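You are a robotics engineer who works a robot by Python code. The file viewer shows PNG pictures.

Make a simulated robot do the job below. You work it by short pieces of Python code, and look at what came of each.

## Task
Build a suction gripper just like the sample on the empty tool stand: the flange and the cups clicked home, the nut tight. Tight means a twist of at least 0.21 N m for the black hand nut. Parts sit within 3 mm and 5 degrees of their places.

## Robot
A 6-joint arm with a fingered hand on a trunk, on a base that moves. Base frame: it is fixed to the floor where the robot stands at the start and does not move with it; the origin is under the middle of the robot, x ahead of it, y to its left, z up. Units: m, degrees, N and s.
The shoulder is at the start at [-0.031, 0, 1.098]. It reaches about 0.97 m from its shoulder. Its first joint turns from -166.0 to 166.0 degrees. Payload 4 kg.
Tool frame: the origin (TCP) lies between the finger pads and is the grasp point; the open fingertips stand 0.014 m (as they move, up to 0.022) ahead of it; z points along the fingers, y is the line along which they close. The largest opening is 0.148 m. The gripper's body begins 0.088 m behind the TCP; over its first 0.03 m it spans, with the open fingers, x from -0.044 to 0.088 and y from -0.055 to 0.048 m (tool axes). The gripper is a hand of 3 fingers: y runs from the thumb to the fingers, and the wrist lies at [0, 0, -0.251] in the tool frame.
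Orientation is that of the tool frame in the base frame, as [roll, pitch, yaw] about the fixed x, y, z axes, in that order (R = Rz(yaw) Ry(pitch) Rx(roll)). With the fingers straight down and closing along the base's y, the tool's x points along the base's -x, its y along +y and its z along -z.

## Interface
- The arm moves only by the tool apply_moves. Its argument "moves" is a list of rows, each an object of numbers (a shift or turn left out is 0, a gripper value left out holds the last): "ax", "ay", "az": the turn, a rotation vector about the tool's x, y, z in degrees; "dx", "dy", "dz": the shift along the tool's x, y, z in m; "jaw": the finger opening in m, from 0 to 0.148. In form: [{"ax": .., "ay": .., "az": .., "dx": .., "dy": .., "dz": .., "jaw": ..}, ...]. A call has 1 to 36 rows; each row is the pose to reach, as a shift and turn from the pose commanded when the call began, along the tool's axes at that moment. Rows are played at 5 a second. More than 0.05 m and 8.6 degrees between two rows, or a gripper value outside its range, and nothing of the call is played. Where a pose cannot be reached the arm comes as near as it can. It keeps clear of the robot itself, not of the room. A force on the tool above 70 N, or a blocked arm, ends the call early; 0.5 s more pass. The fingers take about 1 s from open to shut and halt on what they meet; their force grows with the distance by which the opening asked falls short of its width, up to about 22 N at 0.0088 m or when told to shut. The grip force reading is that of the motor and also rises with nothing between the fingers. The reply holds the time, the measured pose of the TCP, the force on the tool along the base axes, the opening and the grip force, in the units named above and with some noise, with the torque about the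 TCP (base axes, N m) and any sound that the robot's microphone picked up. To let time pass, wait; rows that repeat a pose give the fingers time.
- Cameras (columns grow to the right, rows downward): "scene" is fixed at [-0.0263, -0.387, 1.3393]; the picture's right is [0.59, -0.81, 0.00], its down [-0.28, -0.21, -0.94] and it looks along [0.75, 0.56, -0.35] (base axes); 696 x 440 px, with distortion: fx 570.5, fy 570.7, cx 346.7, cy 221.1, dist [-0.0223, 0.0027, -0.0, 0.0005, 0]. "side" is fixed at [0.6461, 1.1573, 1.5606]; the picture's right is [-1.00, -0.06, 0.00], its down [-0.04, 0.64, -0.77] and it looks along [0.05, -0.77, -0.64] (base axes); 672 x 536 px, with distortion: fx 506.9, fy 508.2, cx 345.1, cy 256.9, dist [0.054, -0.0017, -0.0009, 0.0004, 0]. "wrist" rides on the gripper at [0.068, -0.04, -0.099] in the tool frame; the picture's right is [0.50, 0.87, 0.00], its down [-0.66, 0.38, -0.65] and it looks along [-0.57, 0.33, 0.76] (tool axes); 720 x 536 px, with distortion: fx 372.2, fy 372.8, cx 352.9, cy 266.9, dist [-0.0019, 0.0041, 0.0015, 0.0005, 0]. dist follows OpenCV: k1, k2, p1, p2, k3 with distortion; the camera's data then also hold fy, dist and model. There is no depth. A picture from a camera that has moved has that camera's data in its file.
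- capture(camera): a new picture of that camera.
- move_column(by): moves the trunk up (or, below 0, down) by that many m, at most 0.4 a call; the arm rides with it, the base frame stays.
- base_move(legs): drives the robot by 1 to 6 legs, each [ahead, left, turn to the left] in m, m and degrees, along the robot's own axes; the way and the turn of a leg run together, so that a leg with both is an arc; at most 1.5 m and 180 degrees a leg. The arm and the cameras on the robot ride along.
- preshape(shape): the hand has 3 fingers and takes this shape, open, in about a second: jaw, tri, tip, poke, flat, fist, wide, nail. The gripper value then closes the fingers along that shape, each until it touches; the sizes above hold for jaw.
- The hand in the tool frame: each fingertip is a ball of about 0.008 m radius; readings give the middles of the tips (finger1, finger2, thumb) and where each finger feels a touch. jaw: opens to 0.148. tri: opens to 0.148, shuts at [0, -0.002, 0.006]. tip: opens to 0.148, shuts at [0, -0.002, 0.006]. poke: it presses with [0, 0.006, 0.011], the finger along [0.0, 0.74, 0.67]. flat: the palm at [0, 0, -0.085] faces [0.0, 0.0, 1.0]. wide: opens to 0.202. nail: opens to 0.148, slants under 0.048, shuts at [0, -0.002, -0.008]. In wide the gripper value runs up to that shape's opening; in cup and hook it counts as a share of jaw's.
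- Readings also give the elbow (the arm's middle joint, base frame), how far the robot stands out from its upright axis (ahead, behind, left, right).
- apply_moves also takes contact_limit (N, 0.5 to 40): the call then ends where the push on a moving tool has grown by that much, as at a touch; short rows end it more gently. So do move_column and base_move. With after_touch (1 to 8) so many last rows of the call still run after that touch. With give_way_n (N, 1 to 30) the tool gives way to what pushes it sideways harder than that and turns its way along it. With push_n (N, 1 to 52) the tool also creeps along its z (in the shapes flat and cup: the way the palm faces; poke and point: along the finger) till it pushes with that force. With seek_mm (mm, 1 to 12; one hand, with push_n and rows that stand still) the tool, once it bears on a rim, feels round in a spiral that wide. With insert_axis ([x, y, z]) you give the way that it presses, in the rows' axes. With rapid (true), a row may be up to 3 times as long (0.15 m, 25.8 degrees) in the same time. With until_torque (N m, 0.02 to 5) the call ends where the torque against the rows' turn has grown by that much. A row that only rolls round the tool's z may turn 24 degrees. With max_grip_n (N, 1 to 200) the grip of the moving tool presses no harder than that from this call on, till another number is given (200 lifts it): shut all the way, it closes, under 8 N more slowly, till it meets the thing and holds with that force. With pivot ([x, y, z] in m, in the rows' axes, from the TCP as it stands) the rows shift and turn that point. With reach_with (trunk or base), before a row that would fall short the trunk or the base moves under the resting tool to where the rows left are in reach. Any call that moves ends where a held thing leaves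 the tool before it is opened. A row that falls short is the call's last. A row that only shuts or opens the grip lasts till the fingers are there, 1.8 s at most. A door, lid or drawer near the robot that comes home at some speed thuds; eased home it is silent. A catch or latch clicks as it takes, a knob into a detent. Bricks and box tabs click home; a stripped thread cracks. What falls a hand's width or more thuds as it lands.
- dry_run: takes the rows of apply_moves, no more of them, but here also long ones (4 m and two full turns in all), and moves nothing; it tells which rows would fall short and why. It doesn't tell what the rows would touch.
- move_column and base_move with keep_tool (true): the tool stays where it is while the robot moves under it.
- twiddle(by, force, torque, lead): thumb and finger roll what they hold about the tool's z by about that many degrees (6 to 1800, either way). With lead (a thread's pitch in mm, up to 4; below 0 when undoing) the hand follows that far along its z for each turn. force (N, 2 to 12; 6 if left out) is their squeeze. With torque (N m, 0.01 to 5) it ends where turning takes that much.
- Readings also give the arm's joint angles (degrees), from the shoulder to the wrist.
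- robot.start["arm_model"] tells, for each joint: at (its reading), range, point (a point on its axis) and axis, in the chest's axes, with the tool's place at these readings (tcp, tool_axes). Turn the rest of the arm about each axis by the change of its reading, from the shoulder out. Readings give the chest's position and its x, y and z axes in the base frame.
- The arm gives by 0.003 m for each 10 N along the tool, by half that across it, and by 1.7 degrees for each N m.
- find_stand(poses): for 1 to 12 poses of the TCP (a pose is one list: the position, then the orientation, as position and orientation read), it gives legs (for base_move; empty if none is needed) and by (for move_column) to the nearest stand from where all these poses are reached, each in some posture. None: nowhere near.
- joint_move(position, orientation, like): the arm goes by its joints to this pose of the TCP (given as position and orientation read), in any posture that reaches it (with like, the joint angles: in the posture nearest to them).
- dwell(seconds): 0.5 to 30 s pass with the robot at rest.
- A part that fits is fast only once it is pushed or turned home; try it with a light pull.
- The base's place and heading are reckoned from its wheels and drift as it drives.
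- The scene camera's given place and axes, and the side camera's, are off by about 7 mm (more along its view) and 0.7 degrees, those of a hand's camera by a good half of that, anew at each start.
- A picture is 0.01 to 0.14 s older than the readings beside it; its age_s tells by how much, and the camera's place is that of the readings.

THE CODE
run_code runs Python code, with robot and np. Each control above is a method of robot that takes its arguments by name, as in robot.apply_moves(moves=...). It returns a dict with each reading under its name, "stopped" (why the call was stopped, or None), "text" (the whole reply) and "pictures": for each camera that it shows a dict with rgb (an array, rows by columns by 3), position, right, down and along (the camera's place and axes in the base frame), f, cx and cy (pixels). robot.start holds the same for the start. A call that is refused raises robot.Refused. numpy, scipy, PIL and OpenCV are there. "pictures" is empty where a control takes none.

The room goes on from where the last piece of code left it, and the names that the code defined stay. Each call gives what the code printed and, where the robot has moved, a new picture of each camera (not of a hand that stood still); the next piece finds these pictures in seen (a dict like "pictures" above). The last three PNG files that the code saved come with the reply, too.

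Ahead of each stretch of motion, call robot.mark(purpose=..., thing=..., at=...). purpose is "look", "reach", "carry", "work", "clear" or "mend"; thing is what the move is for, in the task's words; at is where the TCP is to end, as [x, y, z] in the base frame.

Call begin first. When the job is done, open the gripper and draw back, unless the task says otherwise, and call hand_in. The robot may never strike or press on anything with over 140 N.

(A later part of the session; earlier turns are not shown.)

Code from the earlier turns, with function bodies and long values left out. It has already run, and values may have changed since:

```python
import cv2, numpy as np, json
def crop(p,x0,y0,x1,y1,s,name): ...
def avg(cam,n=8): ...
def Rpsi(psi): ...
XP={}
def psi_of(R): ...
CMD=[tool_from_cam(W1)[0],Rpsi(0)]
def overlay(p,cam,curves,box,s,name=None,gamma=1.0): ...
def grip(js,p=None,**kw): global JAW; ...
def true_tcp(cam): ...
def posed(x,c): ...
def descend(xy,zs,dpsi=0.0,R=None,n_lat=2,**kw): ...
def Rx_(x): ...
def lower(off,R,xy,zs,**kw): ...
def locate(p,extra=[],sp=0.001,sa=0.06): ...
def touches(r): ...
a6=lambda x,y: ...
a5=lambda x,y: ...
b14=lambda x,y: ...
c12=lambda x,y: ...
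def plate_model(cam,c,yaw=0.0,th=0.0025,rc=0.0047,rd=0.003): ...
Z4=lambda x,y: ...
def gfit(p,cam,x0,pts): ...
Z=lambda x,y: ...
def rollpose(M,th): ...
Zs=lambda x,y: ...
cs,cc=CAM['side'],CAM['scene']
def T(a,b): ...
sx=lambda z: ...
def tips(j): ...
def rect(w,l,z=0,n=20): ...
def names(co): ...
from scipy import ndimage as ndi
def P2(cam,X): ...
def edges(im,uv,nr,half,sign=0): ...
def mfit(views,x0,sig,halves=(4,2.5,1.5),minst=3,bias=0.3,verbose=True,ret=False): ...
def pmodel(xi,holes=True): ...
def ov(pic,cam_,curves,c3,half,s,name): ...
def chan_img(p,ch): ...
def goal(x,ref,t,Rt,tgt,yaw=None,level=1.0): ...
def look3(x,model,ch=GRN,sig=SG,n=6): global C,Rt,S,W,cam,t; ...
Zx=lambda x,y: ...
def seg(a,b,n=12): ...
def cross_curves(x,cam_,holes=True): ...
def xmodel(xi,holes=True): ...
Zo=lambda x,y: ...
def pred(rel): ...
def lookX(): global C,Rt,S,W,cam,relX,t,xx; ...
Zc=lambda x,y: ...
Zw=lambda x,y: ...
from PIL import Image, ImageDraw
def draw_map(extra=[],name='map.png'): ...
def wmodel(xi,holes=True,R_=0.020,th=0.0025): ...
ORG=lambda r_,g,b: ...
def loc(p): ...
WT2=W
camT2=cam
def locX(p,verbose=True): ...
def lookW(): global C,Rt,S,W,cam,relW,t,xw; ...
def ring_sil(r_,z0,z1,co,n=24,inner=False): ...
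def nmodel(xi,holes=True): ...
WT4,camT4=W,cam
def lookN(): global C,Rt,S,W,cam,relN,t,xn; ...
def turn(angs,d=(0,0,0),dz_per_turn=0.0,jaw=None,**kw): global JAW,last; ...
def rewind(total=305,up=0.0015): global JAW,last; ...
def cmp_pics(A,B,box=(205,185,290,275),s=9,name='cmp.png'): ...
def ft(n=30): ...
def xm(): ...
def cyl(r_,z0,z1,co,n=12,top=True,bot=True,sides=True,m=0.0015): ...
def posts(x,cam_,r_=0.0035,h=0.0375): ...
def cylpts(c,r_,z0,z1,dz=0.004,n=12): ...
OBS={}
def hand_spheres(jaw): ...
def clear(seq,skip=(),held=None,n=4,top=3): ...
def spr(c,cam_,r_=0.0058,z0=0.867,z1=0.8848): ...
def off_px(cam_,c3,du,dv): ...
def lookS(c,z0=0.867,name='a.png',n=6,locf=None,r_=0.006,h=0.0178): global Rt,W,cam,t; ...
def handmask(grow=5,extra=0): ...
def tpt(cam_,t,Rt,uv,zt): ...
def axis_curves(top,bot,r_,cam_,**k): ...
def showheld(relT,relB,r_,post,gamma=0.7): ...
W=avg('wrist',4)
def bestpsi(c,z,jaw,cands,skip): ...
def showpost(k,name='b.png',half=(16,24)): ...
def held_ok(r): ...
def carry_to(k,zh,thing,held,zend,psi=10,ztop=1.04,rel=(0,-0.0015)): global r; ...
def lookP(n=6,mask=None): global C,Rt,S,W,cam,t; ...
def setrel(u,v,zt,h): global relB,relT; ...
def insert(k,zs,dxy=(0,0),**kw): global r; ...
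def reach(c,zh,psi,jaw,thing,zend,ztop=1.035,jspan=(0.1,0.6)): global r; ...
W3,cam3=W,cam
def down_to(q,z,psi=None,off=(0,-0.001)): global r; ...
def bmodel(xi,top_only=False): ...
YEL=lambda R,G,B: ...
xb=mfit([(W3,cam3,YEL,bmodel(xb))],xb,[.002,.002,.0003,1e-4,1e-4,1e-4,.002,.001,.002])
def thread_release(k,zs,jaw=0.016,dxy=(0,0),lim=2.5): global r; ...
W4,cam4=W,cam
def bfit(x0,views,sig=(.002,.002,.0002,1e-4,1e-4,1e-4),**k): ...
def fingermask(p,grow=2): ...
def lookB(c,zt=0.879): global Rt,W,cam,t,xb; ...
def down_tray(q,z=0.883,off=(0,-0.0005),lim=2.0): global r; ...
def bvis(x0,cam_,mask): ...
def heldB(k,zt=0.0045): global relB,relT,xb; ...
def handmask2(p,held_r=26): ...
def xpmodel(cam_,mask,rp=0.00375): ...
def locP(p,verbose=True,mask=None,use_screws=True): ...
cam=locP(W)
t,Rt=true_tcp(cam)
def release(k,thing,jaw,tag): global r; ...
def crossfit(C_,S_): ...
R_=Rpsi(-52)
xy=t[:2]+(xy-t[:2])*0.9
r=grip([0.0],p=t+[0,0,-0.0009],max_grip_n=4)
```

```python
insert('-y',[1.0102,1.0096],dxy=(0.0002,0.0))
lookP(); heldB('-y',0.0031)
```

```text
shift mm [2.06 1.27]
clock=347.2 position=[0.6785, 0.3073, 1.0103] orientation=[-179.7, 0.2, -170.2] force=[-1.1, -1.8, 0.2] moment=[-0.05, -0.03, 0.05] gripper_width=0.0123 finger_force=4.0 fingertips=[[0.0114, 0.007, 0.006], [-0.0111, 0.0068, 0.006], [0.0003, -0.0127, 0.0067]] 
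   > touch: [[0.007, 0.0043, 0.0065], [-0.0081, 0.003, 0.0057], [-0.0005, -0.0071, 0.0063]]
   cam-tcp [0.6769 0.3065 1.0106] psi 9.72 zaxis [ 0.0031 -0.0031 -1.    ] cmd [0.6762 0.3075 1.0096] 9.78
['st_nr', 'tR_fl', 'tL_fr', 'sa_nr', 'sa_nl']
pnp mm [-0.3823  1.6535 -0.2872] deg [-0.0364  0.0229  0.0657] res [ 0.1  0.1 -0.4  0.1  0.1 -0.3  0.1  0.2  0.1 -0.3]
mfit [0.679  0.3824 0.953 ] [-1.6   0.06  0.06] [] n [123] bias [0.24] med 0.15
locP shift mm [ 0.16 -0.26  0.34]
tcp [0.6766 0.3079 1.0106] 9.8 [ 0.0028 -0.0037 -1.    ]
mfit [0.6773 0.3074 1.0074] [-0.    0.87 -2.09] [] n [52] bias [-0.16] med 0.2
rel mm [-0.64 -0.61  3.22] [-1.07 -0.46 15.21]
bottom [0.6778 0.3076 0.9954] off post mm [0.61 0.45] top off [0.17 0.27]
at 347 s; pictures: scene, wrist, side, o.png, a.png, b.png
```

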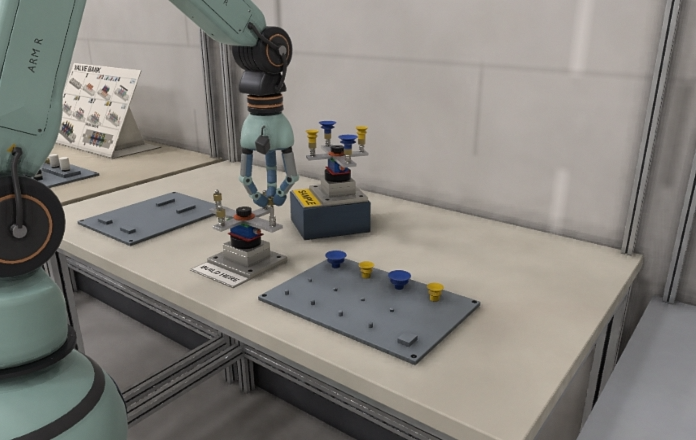

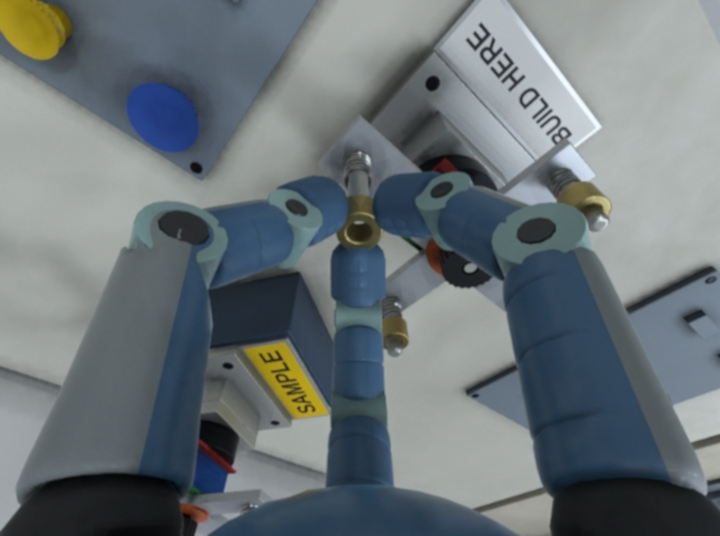

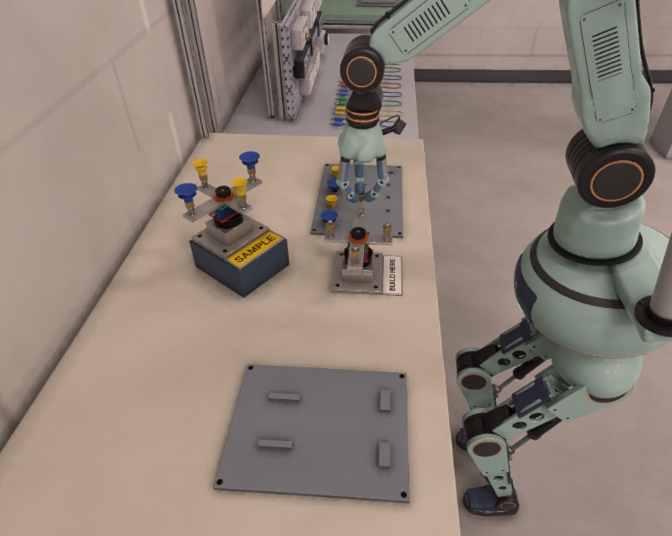

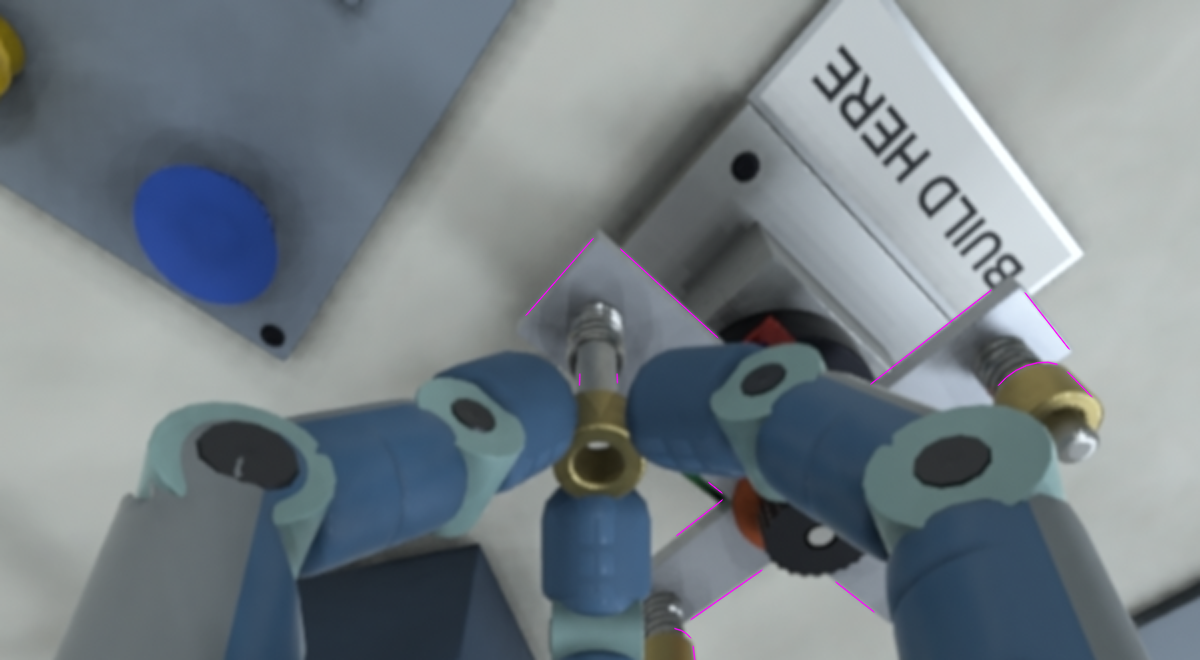

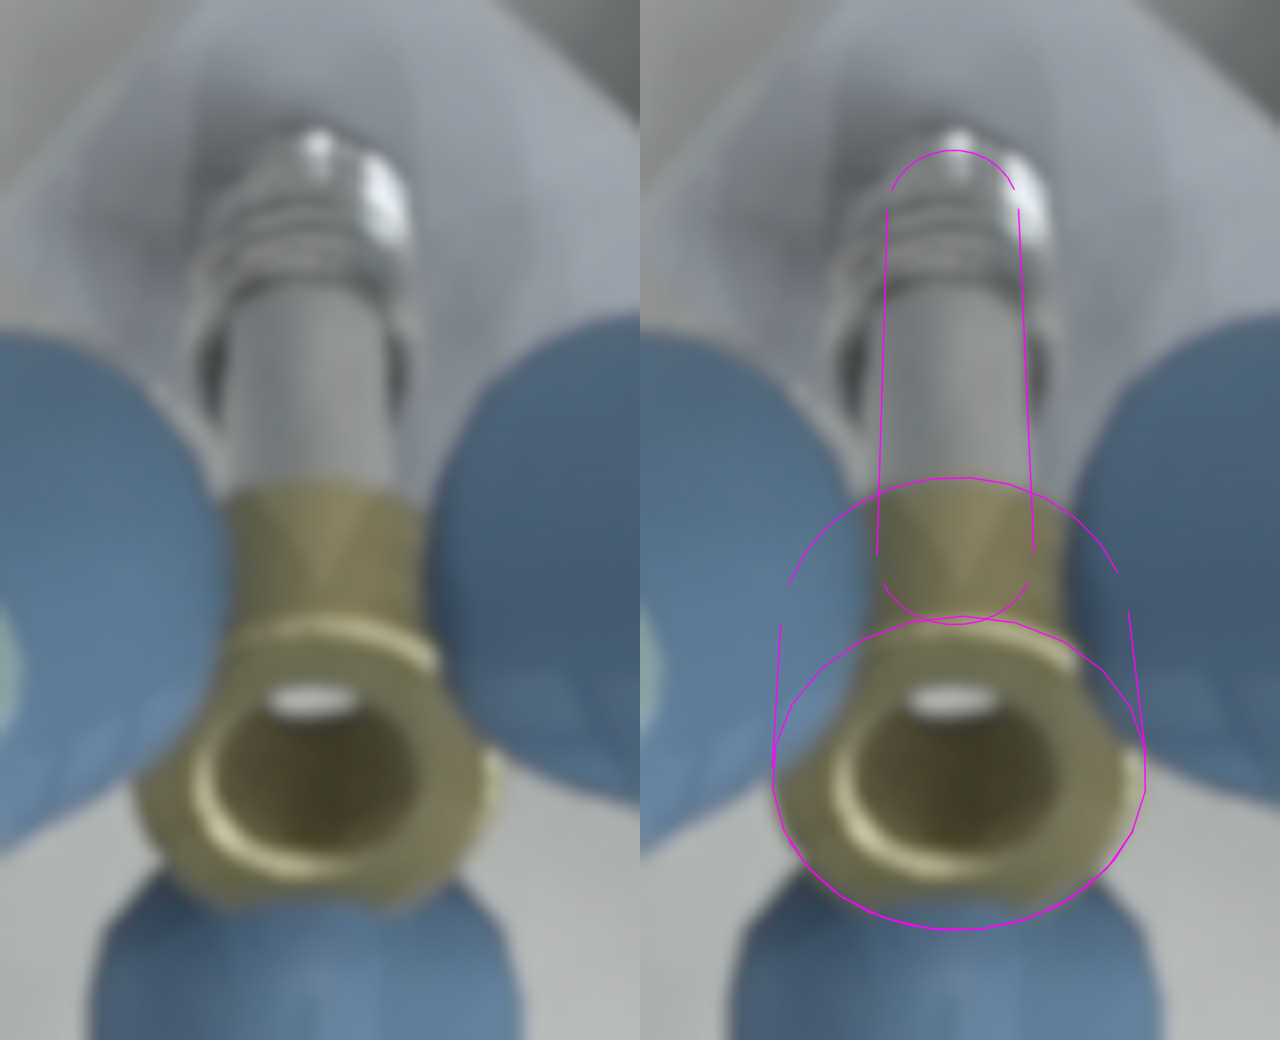

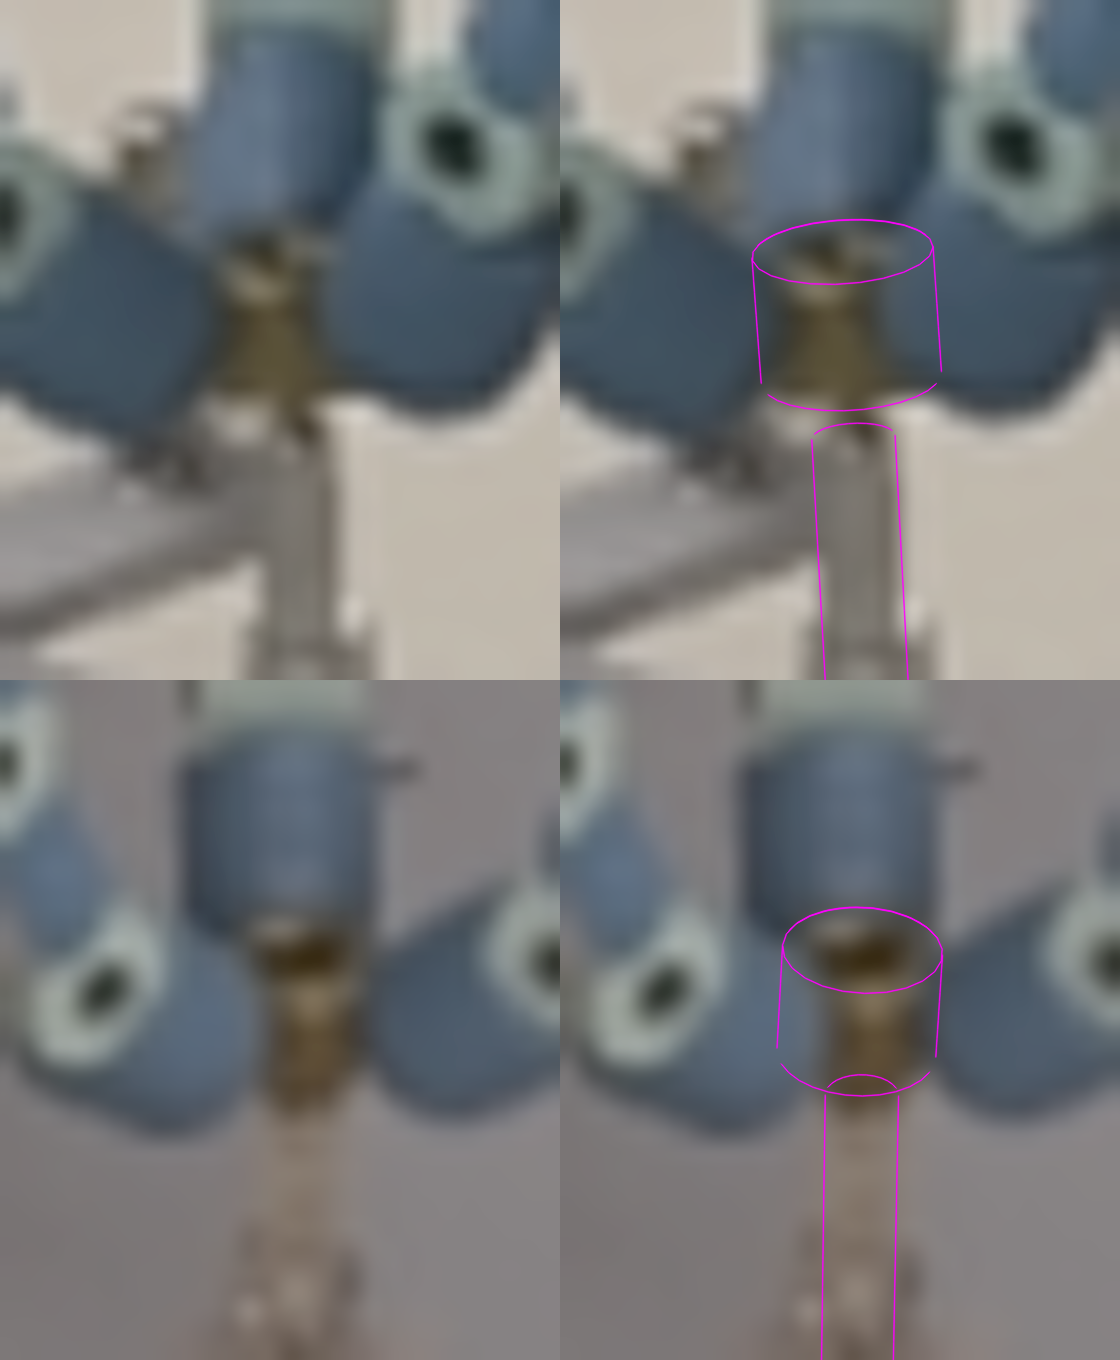

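```python
CMD[0]=t.copy(); CMD[1]=Rt.copy()
r=descend(t[:2]+[-0.0002,-0.0002],[1.009,1.0072,1.0055,1.0037,1.002],contact_limit=3)
lookP()
try: heldB('-y',0.003)
except Exception as e: crop(W,320,135,400,265,8,'a.png')
```

```text
clock=348.5 position=[0.6779, 0.3073, 1.0032] orientation=[-179.7, 0.2, -170.2] force=[-0.5, -0.1, 0.0] moment=[-0.01, -0.01, 0.01] gripper_width=0.011 finger_force=3.4 fingertips=[[0.0114, 0.0056, 0.0053], [-0.0107, 0.0053, 0.0055], [0.0003, -0.0121, 0.0046]] 
   > touch: [[0.0072, 0.0024, 0.005], [-0.0065, 0.0036, 0.0054], [0.0004, -0.0079, 0.0043]]
   cam-tcp [0.6784 0.3067 1.0018] psi 9.79 zaxis [ 0.0018 -0.0052 -1.    ] cmd [0.6764 0.3077 1.002 ] 9.83
['st_nr', 'tR_fl', 'tL_fr', 'sa_nr', 'sa_nl']
pnp mm [-1.208   1.222   0.1471] deg [ 0.0136  0.024  -0.0022] res [ 0.2  0.2 -0.2 -0.1  0.1  0.1 -0.  -0.   0.1 -0.1]
mfit [0.6791 0.3824 0.9531] [-1.52 -0.01  0.05] [] n [111] bias [0.28] med 0.15
locP shift mm [ 0.06 -0.3   0.24]
tcp [0.6771 0.3076 1.002 ] 9.7 [ 0.0014 -0.0038 -1.    ]
mfit [0.6775 0.3062 0.9989] [-0.    0.27 -0.98] [] n [30] bias [-0.13] med 0.23
rel mm [-0.07 -1.34  3.17] [-0.28 -1.27 15.17]
bottom [0.6777 0.3063 0.9869] off post mm [ 0.49 -0.83] top off [ 0.28 -0.88]
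at 349 s; pictures: scene, wrist, side, o.png, a.png, b.png
```

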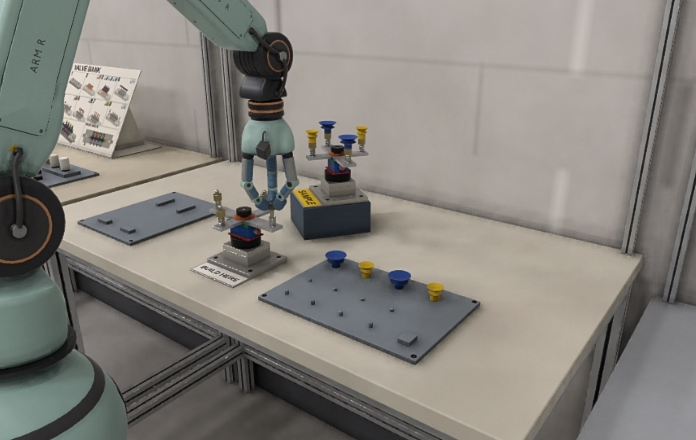

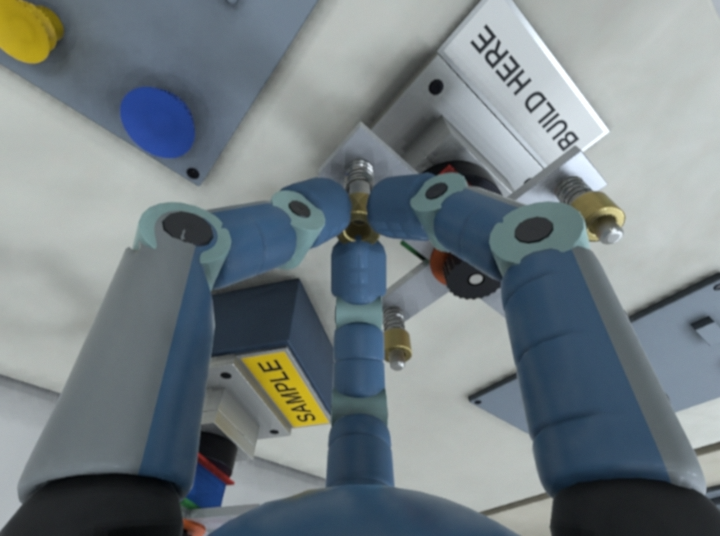

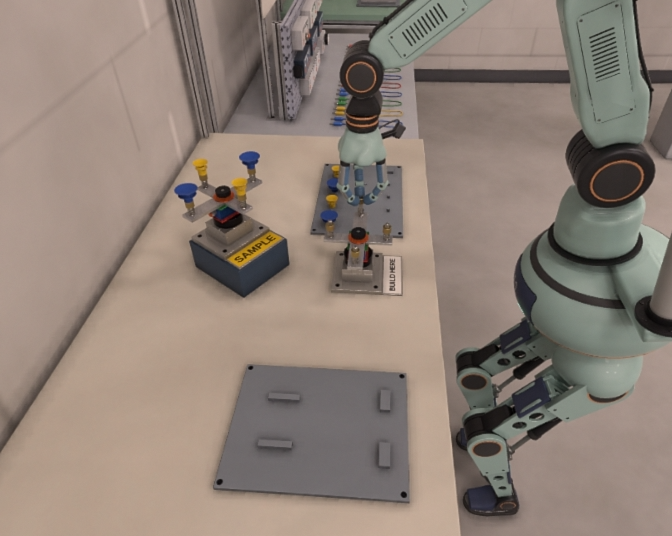

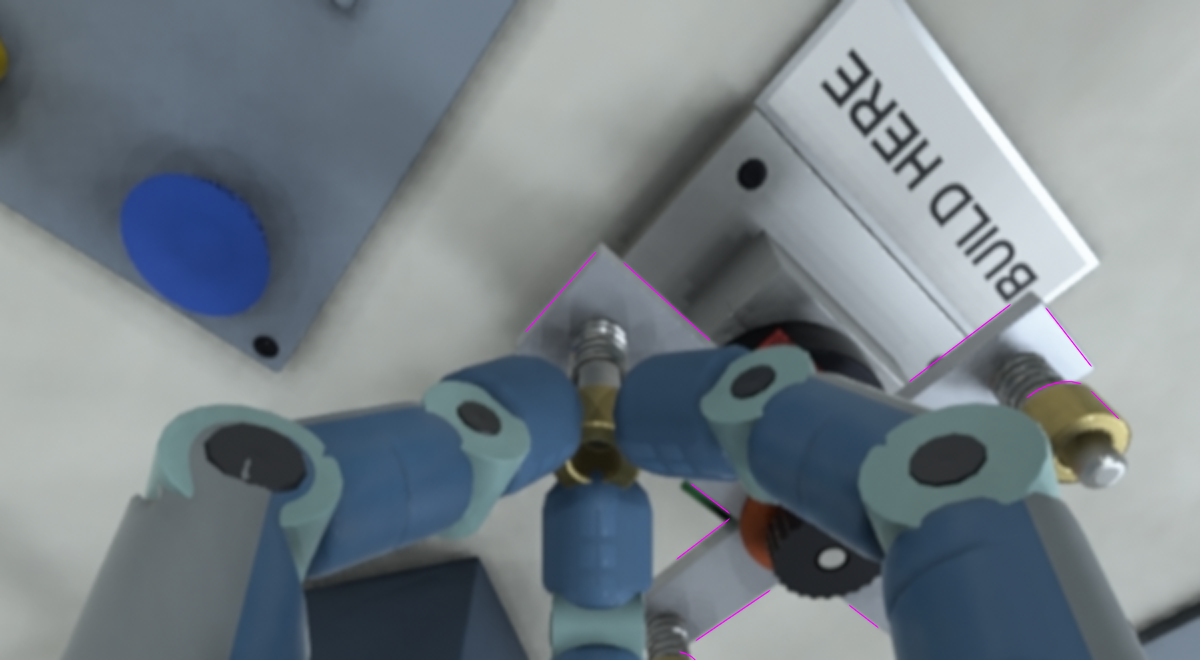

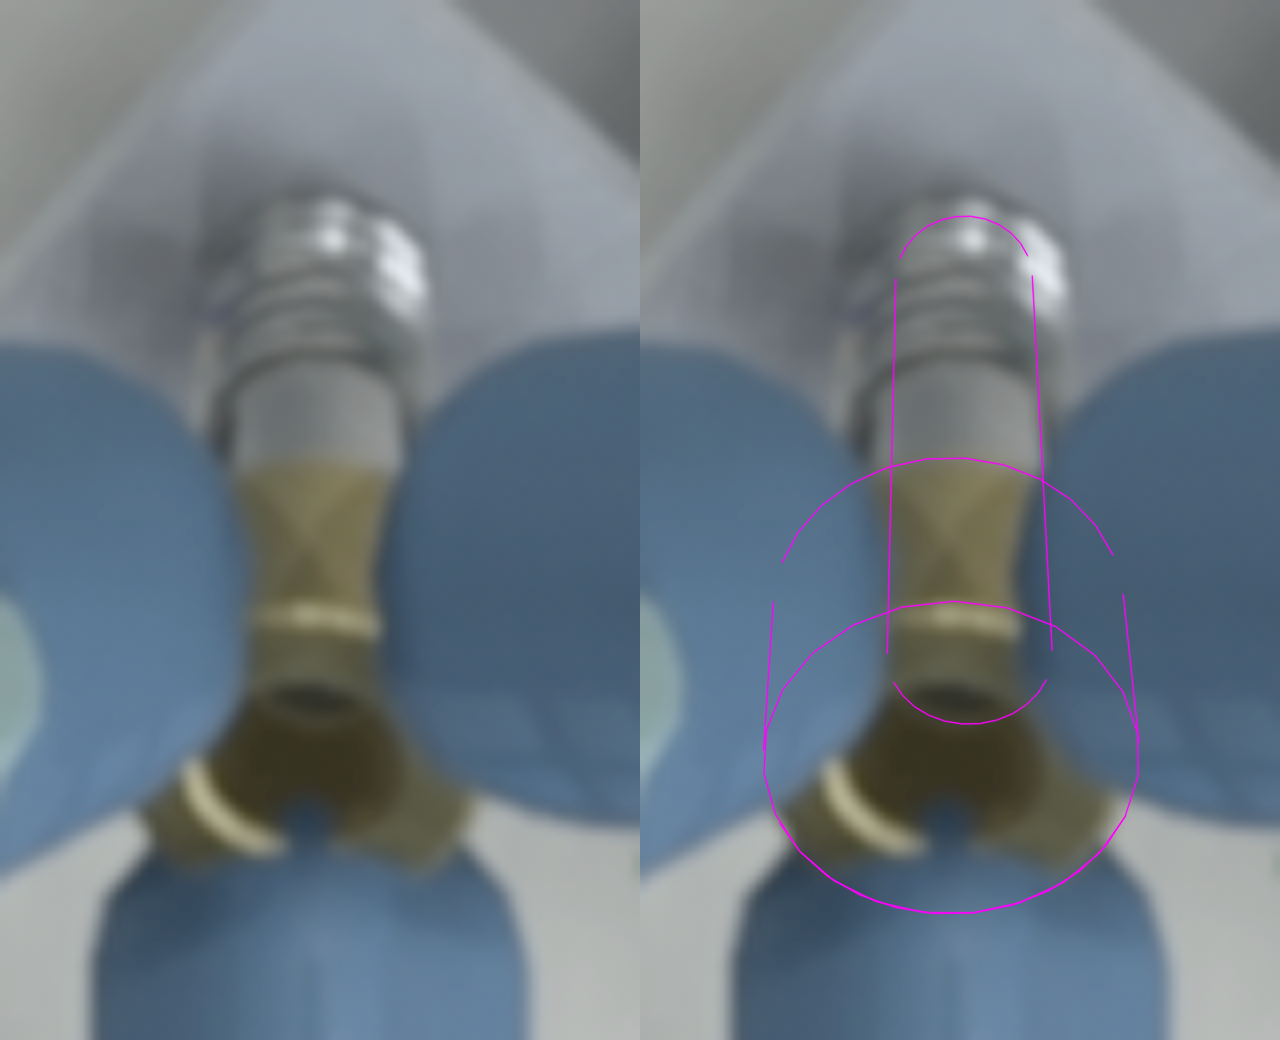

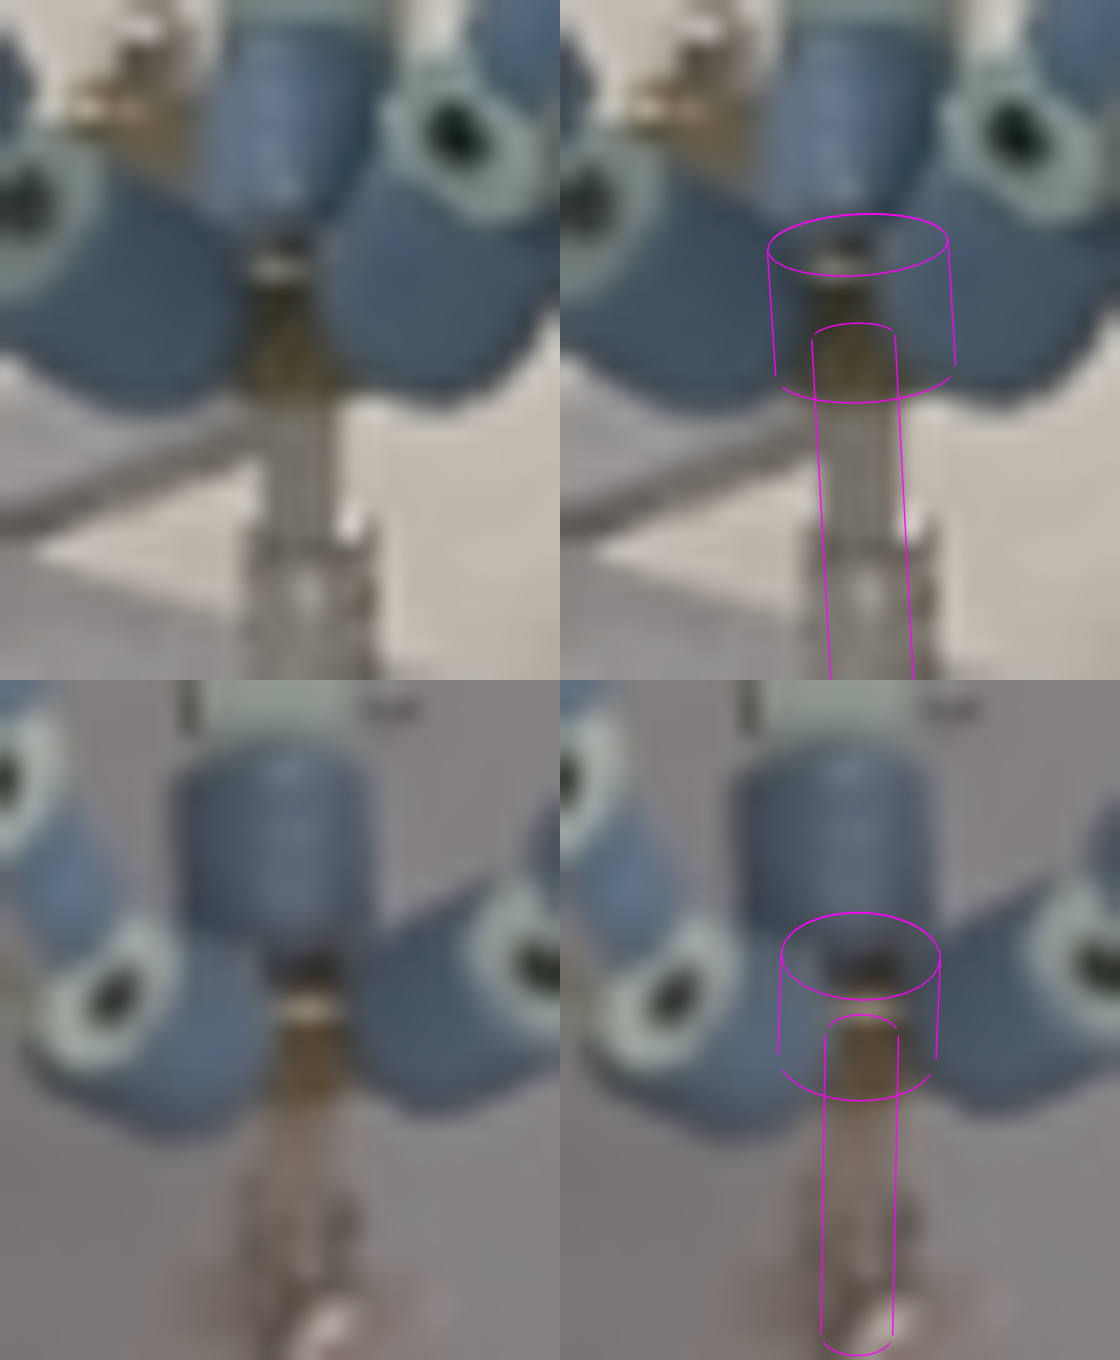

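```python
release('-y','brass bushing',0.019,'bush')
lookP(); C=avg('scene',24); S=avg('side',16); showpost('-y')
ims=[]
for k in('cB1','cY1','cB2','cY2'):
    u,v=P2(cc,[XP[k]-[0,0,.012]])[0]; ims.append(overlay(C,cc,[],(int(u-15),int(v-15),int(u+15),int(v+15)),14,None,0.75))
a=np.hstack(ims); ims=[]
for p_,c_,k in((W4,cam4,'cB2'),(WT2,camT2,'cY2'),(WT4,camT4,'cB1'),(W3,cam3,'cB1')):
    u,v=P2(c_,[XP[k]-[0,0,.010]])[0]; ims.append(overlay(p_,c_,[],(int(u-52),int(v-52),int(u+53),int(v+53)),4,None,0.6))
Image.fromarray(np.vstack([a,np.hstack(ims)])).save('a.png')
```

```text
clock=349.5 position=[0.6779, 0.3073, 1.0035] orientation=[-179.7, 0.2, -170.2] force=[-0.2, 0.2, -0.1] moment=[0.0, -0.01, -0.01] gripper_width=0.0194 finger_force=0.1 fingertips=[[0.0142, 0.0075, 0.0057], [-0.014, 0.0083, 0.0048], [-0.0001, -0.0166, 0.005]] 
   > mean force: [-0.1, 0.06, 0.09]
   cam-tcp [0.6784 0.3067 1.002 ] psi 9.78 zaxis [ 0.0021 -0.0052 -1.    ] cmd [0.6771 0.3076 1.002 ] 9.75
['st_nr', 'tR_fl', 'sa_nr', 'sa_nl']
pnp mm [-1.2294  1.2743  0.1309] deg [ 0.0075  0.0218 -0.0044] res [ 0.2  0.1 -0.1 -0.1 -0.   0.   0.1 -0.1]
mfit [0.6792 0.3824 0.9531] [-1.52  0.    0.05] [] n [114] bias [0.3] med 0.17
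locP shift mm [ 0.02 -0.33  0.19]
tcp [0.6771 0.3076 1.0022] 9.7 [ 0.0016 -0.0041 -1.    ]
at 350 s; pictures: scene, wrist, side, o.png, b.png, a.png
```

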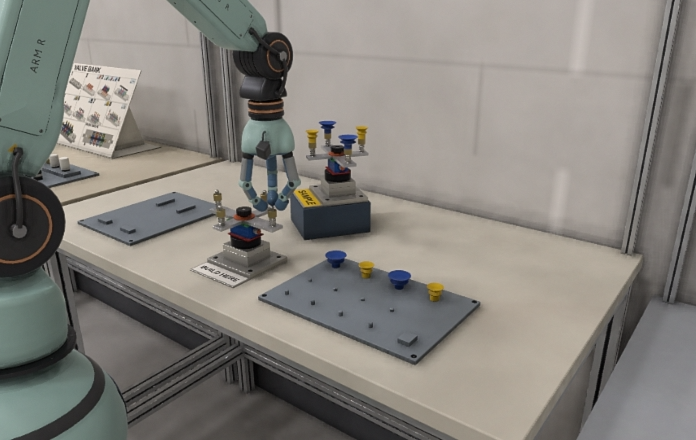

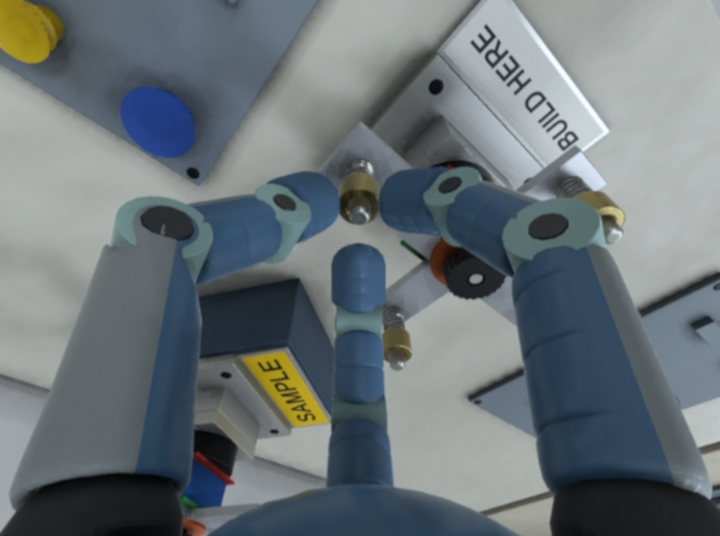

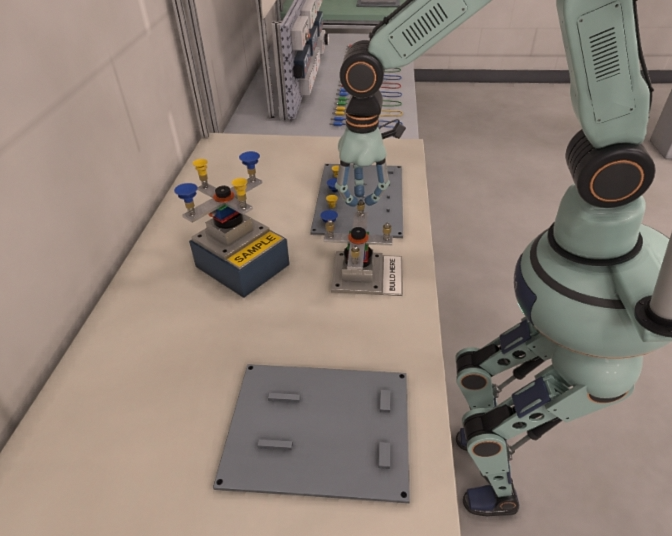

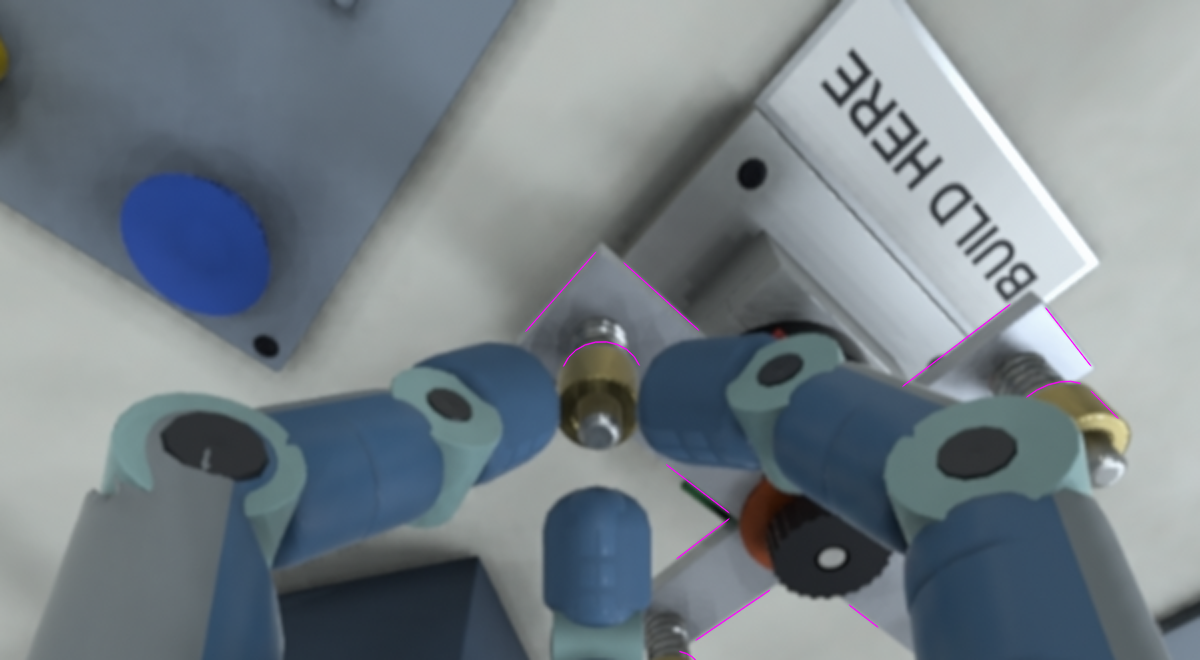

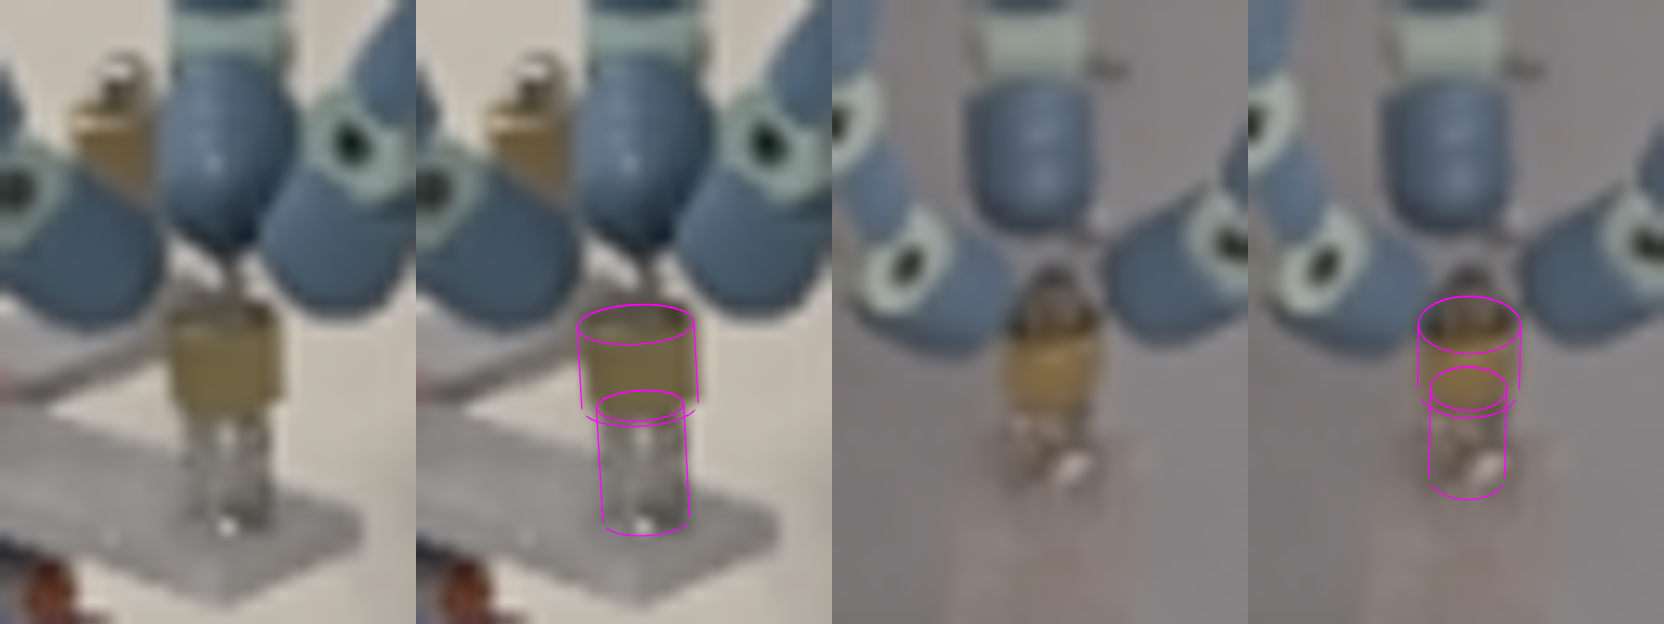

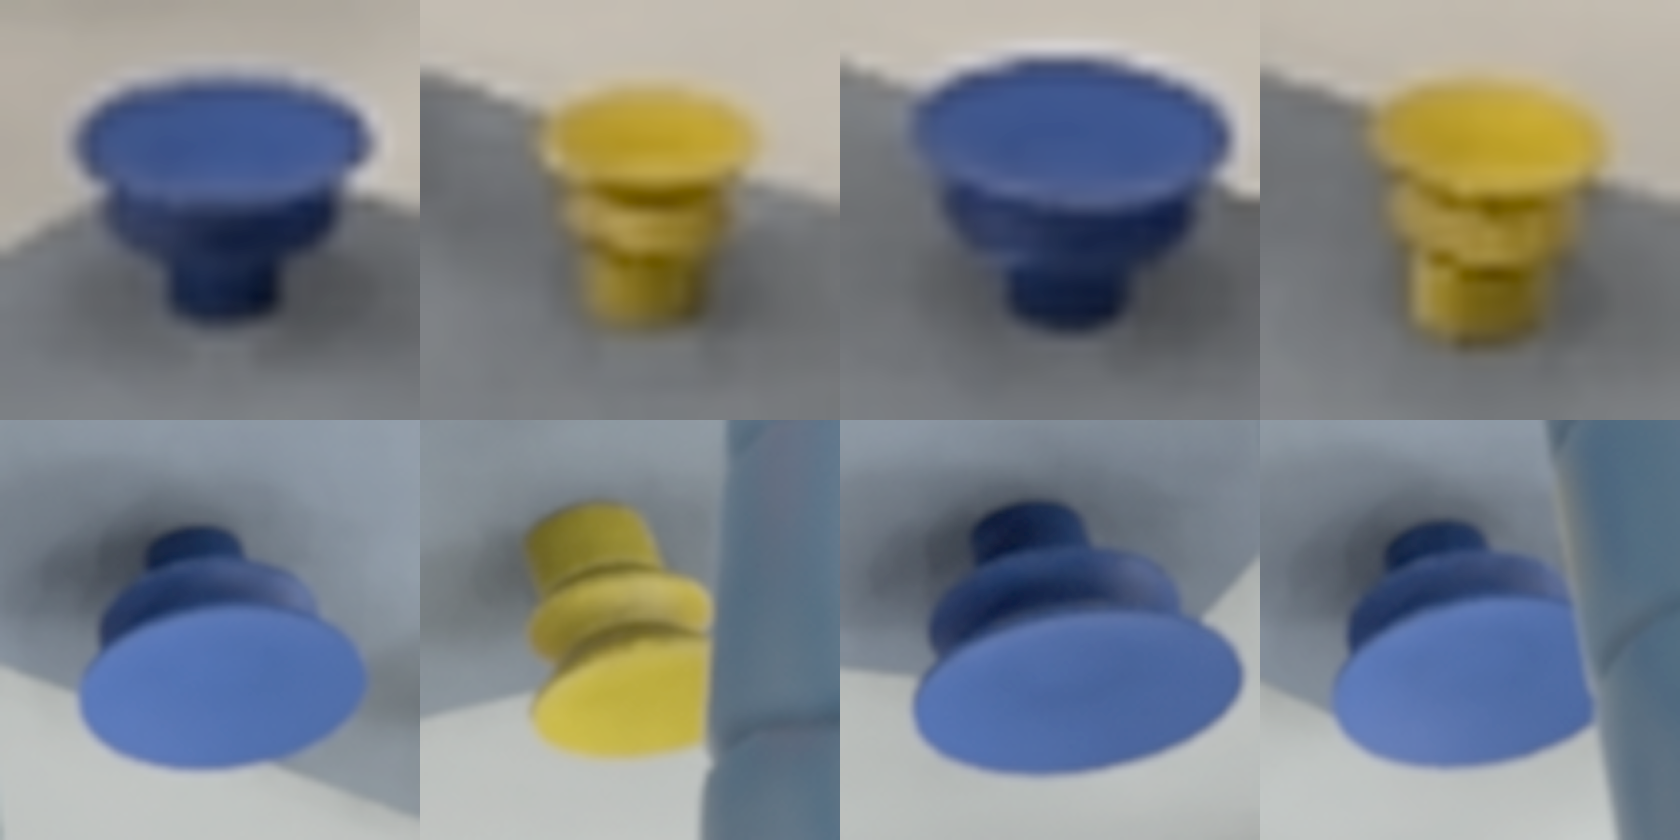

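```python
BG=lambda R,G,B:B-G
CUP={'B':dict(R=0.020,rb=0.016,zb=-0.0092,rn=0.008,h=0.024,ch=BG),'Y':dict(R=0.014,rb=0.0112,zb=-0.0092,rn=0.008,h=0.024,ch=YEL)}
def cup_curves(x0,cam_,c,parts=('rim','bel','neck'),mask=None,hide=True):
    co=Rx_(x0).T@(np.array(cam_['position'])-x0[:3]); a0=np.arctan2(co[1],co[0]); cur=[]
    def ring(r_,z,a): return np.c_[r_*np.cos(a0+a),r_*np.sin(a0+a),np.full(len(a),z)]
    def hidden(p,discs):
        h=np.zeros(len(p),bool)
        for r_,z in discs:
            s=(z-p[:,2])/(co[2]-p[:,2]); q=p+(co-p)*s[:,None]; h|=(s>0)&(np.hypot(q[:,0],q[:,1])<r_+0.0007)
        return h
    if 'rim' in parts: cur.append((ring(c['R'],0,np.linspace(-np.pi,np.pi,90)),[]))
    if 'bel' in parts: cur.append((ring(c['rb'],c['zb'],np.linspace(-1.9,1.9,50)),[(c['R'],0)]))
    if 'neck' in parts:
        for q in cyl(c['rn'],-c['h'],-c['h']+0.009,co,n=14,top=False,m=0.001): cur.append((q,[(c['R'],0),(c['rb'],c['zb'])]))
    out=[]
    for q,d in cur:
        ok=~hidden(q,d)
        if mask is not None:
            uv=np.round(P2(cam_,posed(x0,q))).astype(int); ok&=~mask[np.clip(uv[:,1],0,mask.shape[0]-1),np.clip(uv[:,0],0,mask.shape[1]-1)]
        lab,n=ndi.label(ok); out+=[q[lab==i] for i in range(1,n+1) if (lab==i).sum()>=3]
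    return out
def cmodel(x0,cam_,c,**k):
    cur=cup_curves(x0,cam_,c,**k); return lambda x,cam__:[posed(x[:6],q) for q in cur]
def fmask(p,grow=2):
    a=cv2.GaussianBlur(p['rgb'].astype(np.float32),(0,0),0.8); s=a.sum(2)+10
    m=((a[...,2]-a[...,0])/s>0.125)&((a[...,2]-a[...,1])/s<0.19)
    m=cv2.morphologyEx(m.astype(np.uint8),cv2.MORPH_OPEN,np.ones((7,7),np.uint8))
    return cv2.dilate(m,np.ones((2*grow+1,2*grow+1),np.uint8))>0
def lookC(c3,kind):
    global W,cam,t,Rt,xc
    W=avg('wrist',6); cam=loc(W); t,Rt=true_tcp(cam); fm=fmask(W); c=CUP[kind]
    xc=np.r_[c3[:2],0.891,0,0,0]; sg=[.002,.002,.0003,1e-4,1e-4,1e-4]
    for hv,vb in(((8,4),False),((2.5,1.5),True)):
        x0=xc.copy(); x0[2]=0.891; xc=mfit([(W,cam,c['ch'],cmodel(x0,cam,c,parts=('rim',),mask=fm))],x0,sg,halves=hv,verbose=vb)
    print('tcp',t,round(psi_of(Rt),1),Rt[:,2].round(4),'part in tool mm',(Rt.T@(xc[:3]-t)*1000).round(2))
    u,v=P2(cam,[xc[:3]-[0,0,.005]])[0]; box=(int(u-75),int(v-70),int(u+75),int(v+70))
    Image.fromarray(np.hstack([overlay(W,cam,[],box,5,None,0.7),overlay(W,cam,cmodel(xc,cam,c,mask=fm)(xc,cam),box,5,None,0.7)])).save('a.png')
CMD[0]=t.copy(); CMD[1]=Rt.copy()
bestpsi(XP['cB1'],0.896,0.045,[10],('cB1',))
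reach(XP['cB1'],0.917,10,0.045,'blue cup',0.896,ztop=1.035,jspan=(0.15,0.7))
lookC(XP['cB1'],'B')
```

```text
10 gaps [('cY1', np.float64(9.0), 0), ('pegs', np.float64(34.2), 0), ('cross', np.float64(45.9), 0)] rows 1
gaps [('post-y', np.float64(8.8), 0), ('cB1', np.float64(14.5), 7), ('cY1', np.float64(21.9), 7), ('cross', np.float64(36.5), 0), ('pegs', np.float64(48.0), 7)] rows 8
clock=351.6 position=[0.7531, 0.2233, 0.916] orientation=[-179.8, 0.2, -169.7] force=[-0.4, -0.9, 0.0] moment=[0.02, 0.01, 0.0] gripper_width=0.0457 finger_force=0.1 fingertips=[[0.0261, 0.0153, 0.0064], [-0.0268, 0.0136, 0.0066], [-0.0004, -0.0295, 0.0059]] 
   cam-tcp [0.7531 0.2229 0.9147] psi 10.18 zaxis [ 0.0018 -0.0033 -1.    ] cmd [0.7518 0.2225 0.917 ] 10.0
['tR_fl']
pnp mm [-0.6423  1.3053  0.0742] deg [0.0078 0.0046 0.0069] res [0.1 0. ]
mfit [0.7528 0.2215 0.891 ] [ 0.  0. -0.] [] n [82] bias [0.11] med 0.12
tcp [0.7525 0.2242 0.9148] 10.2 [ 0.0017 -0.0032 -1.    ] part in tool mm [ 0.21 -2.65 23.82]
at 352 s; pictures: scene, wrist, side, a.png
```

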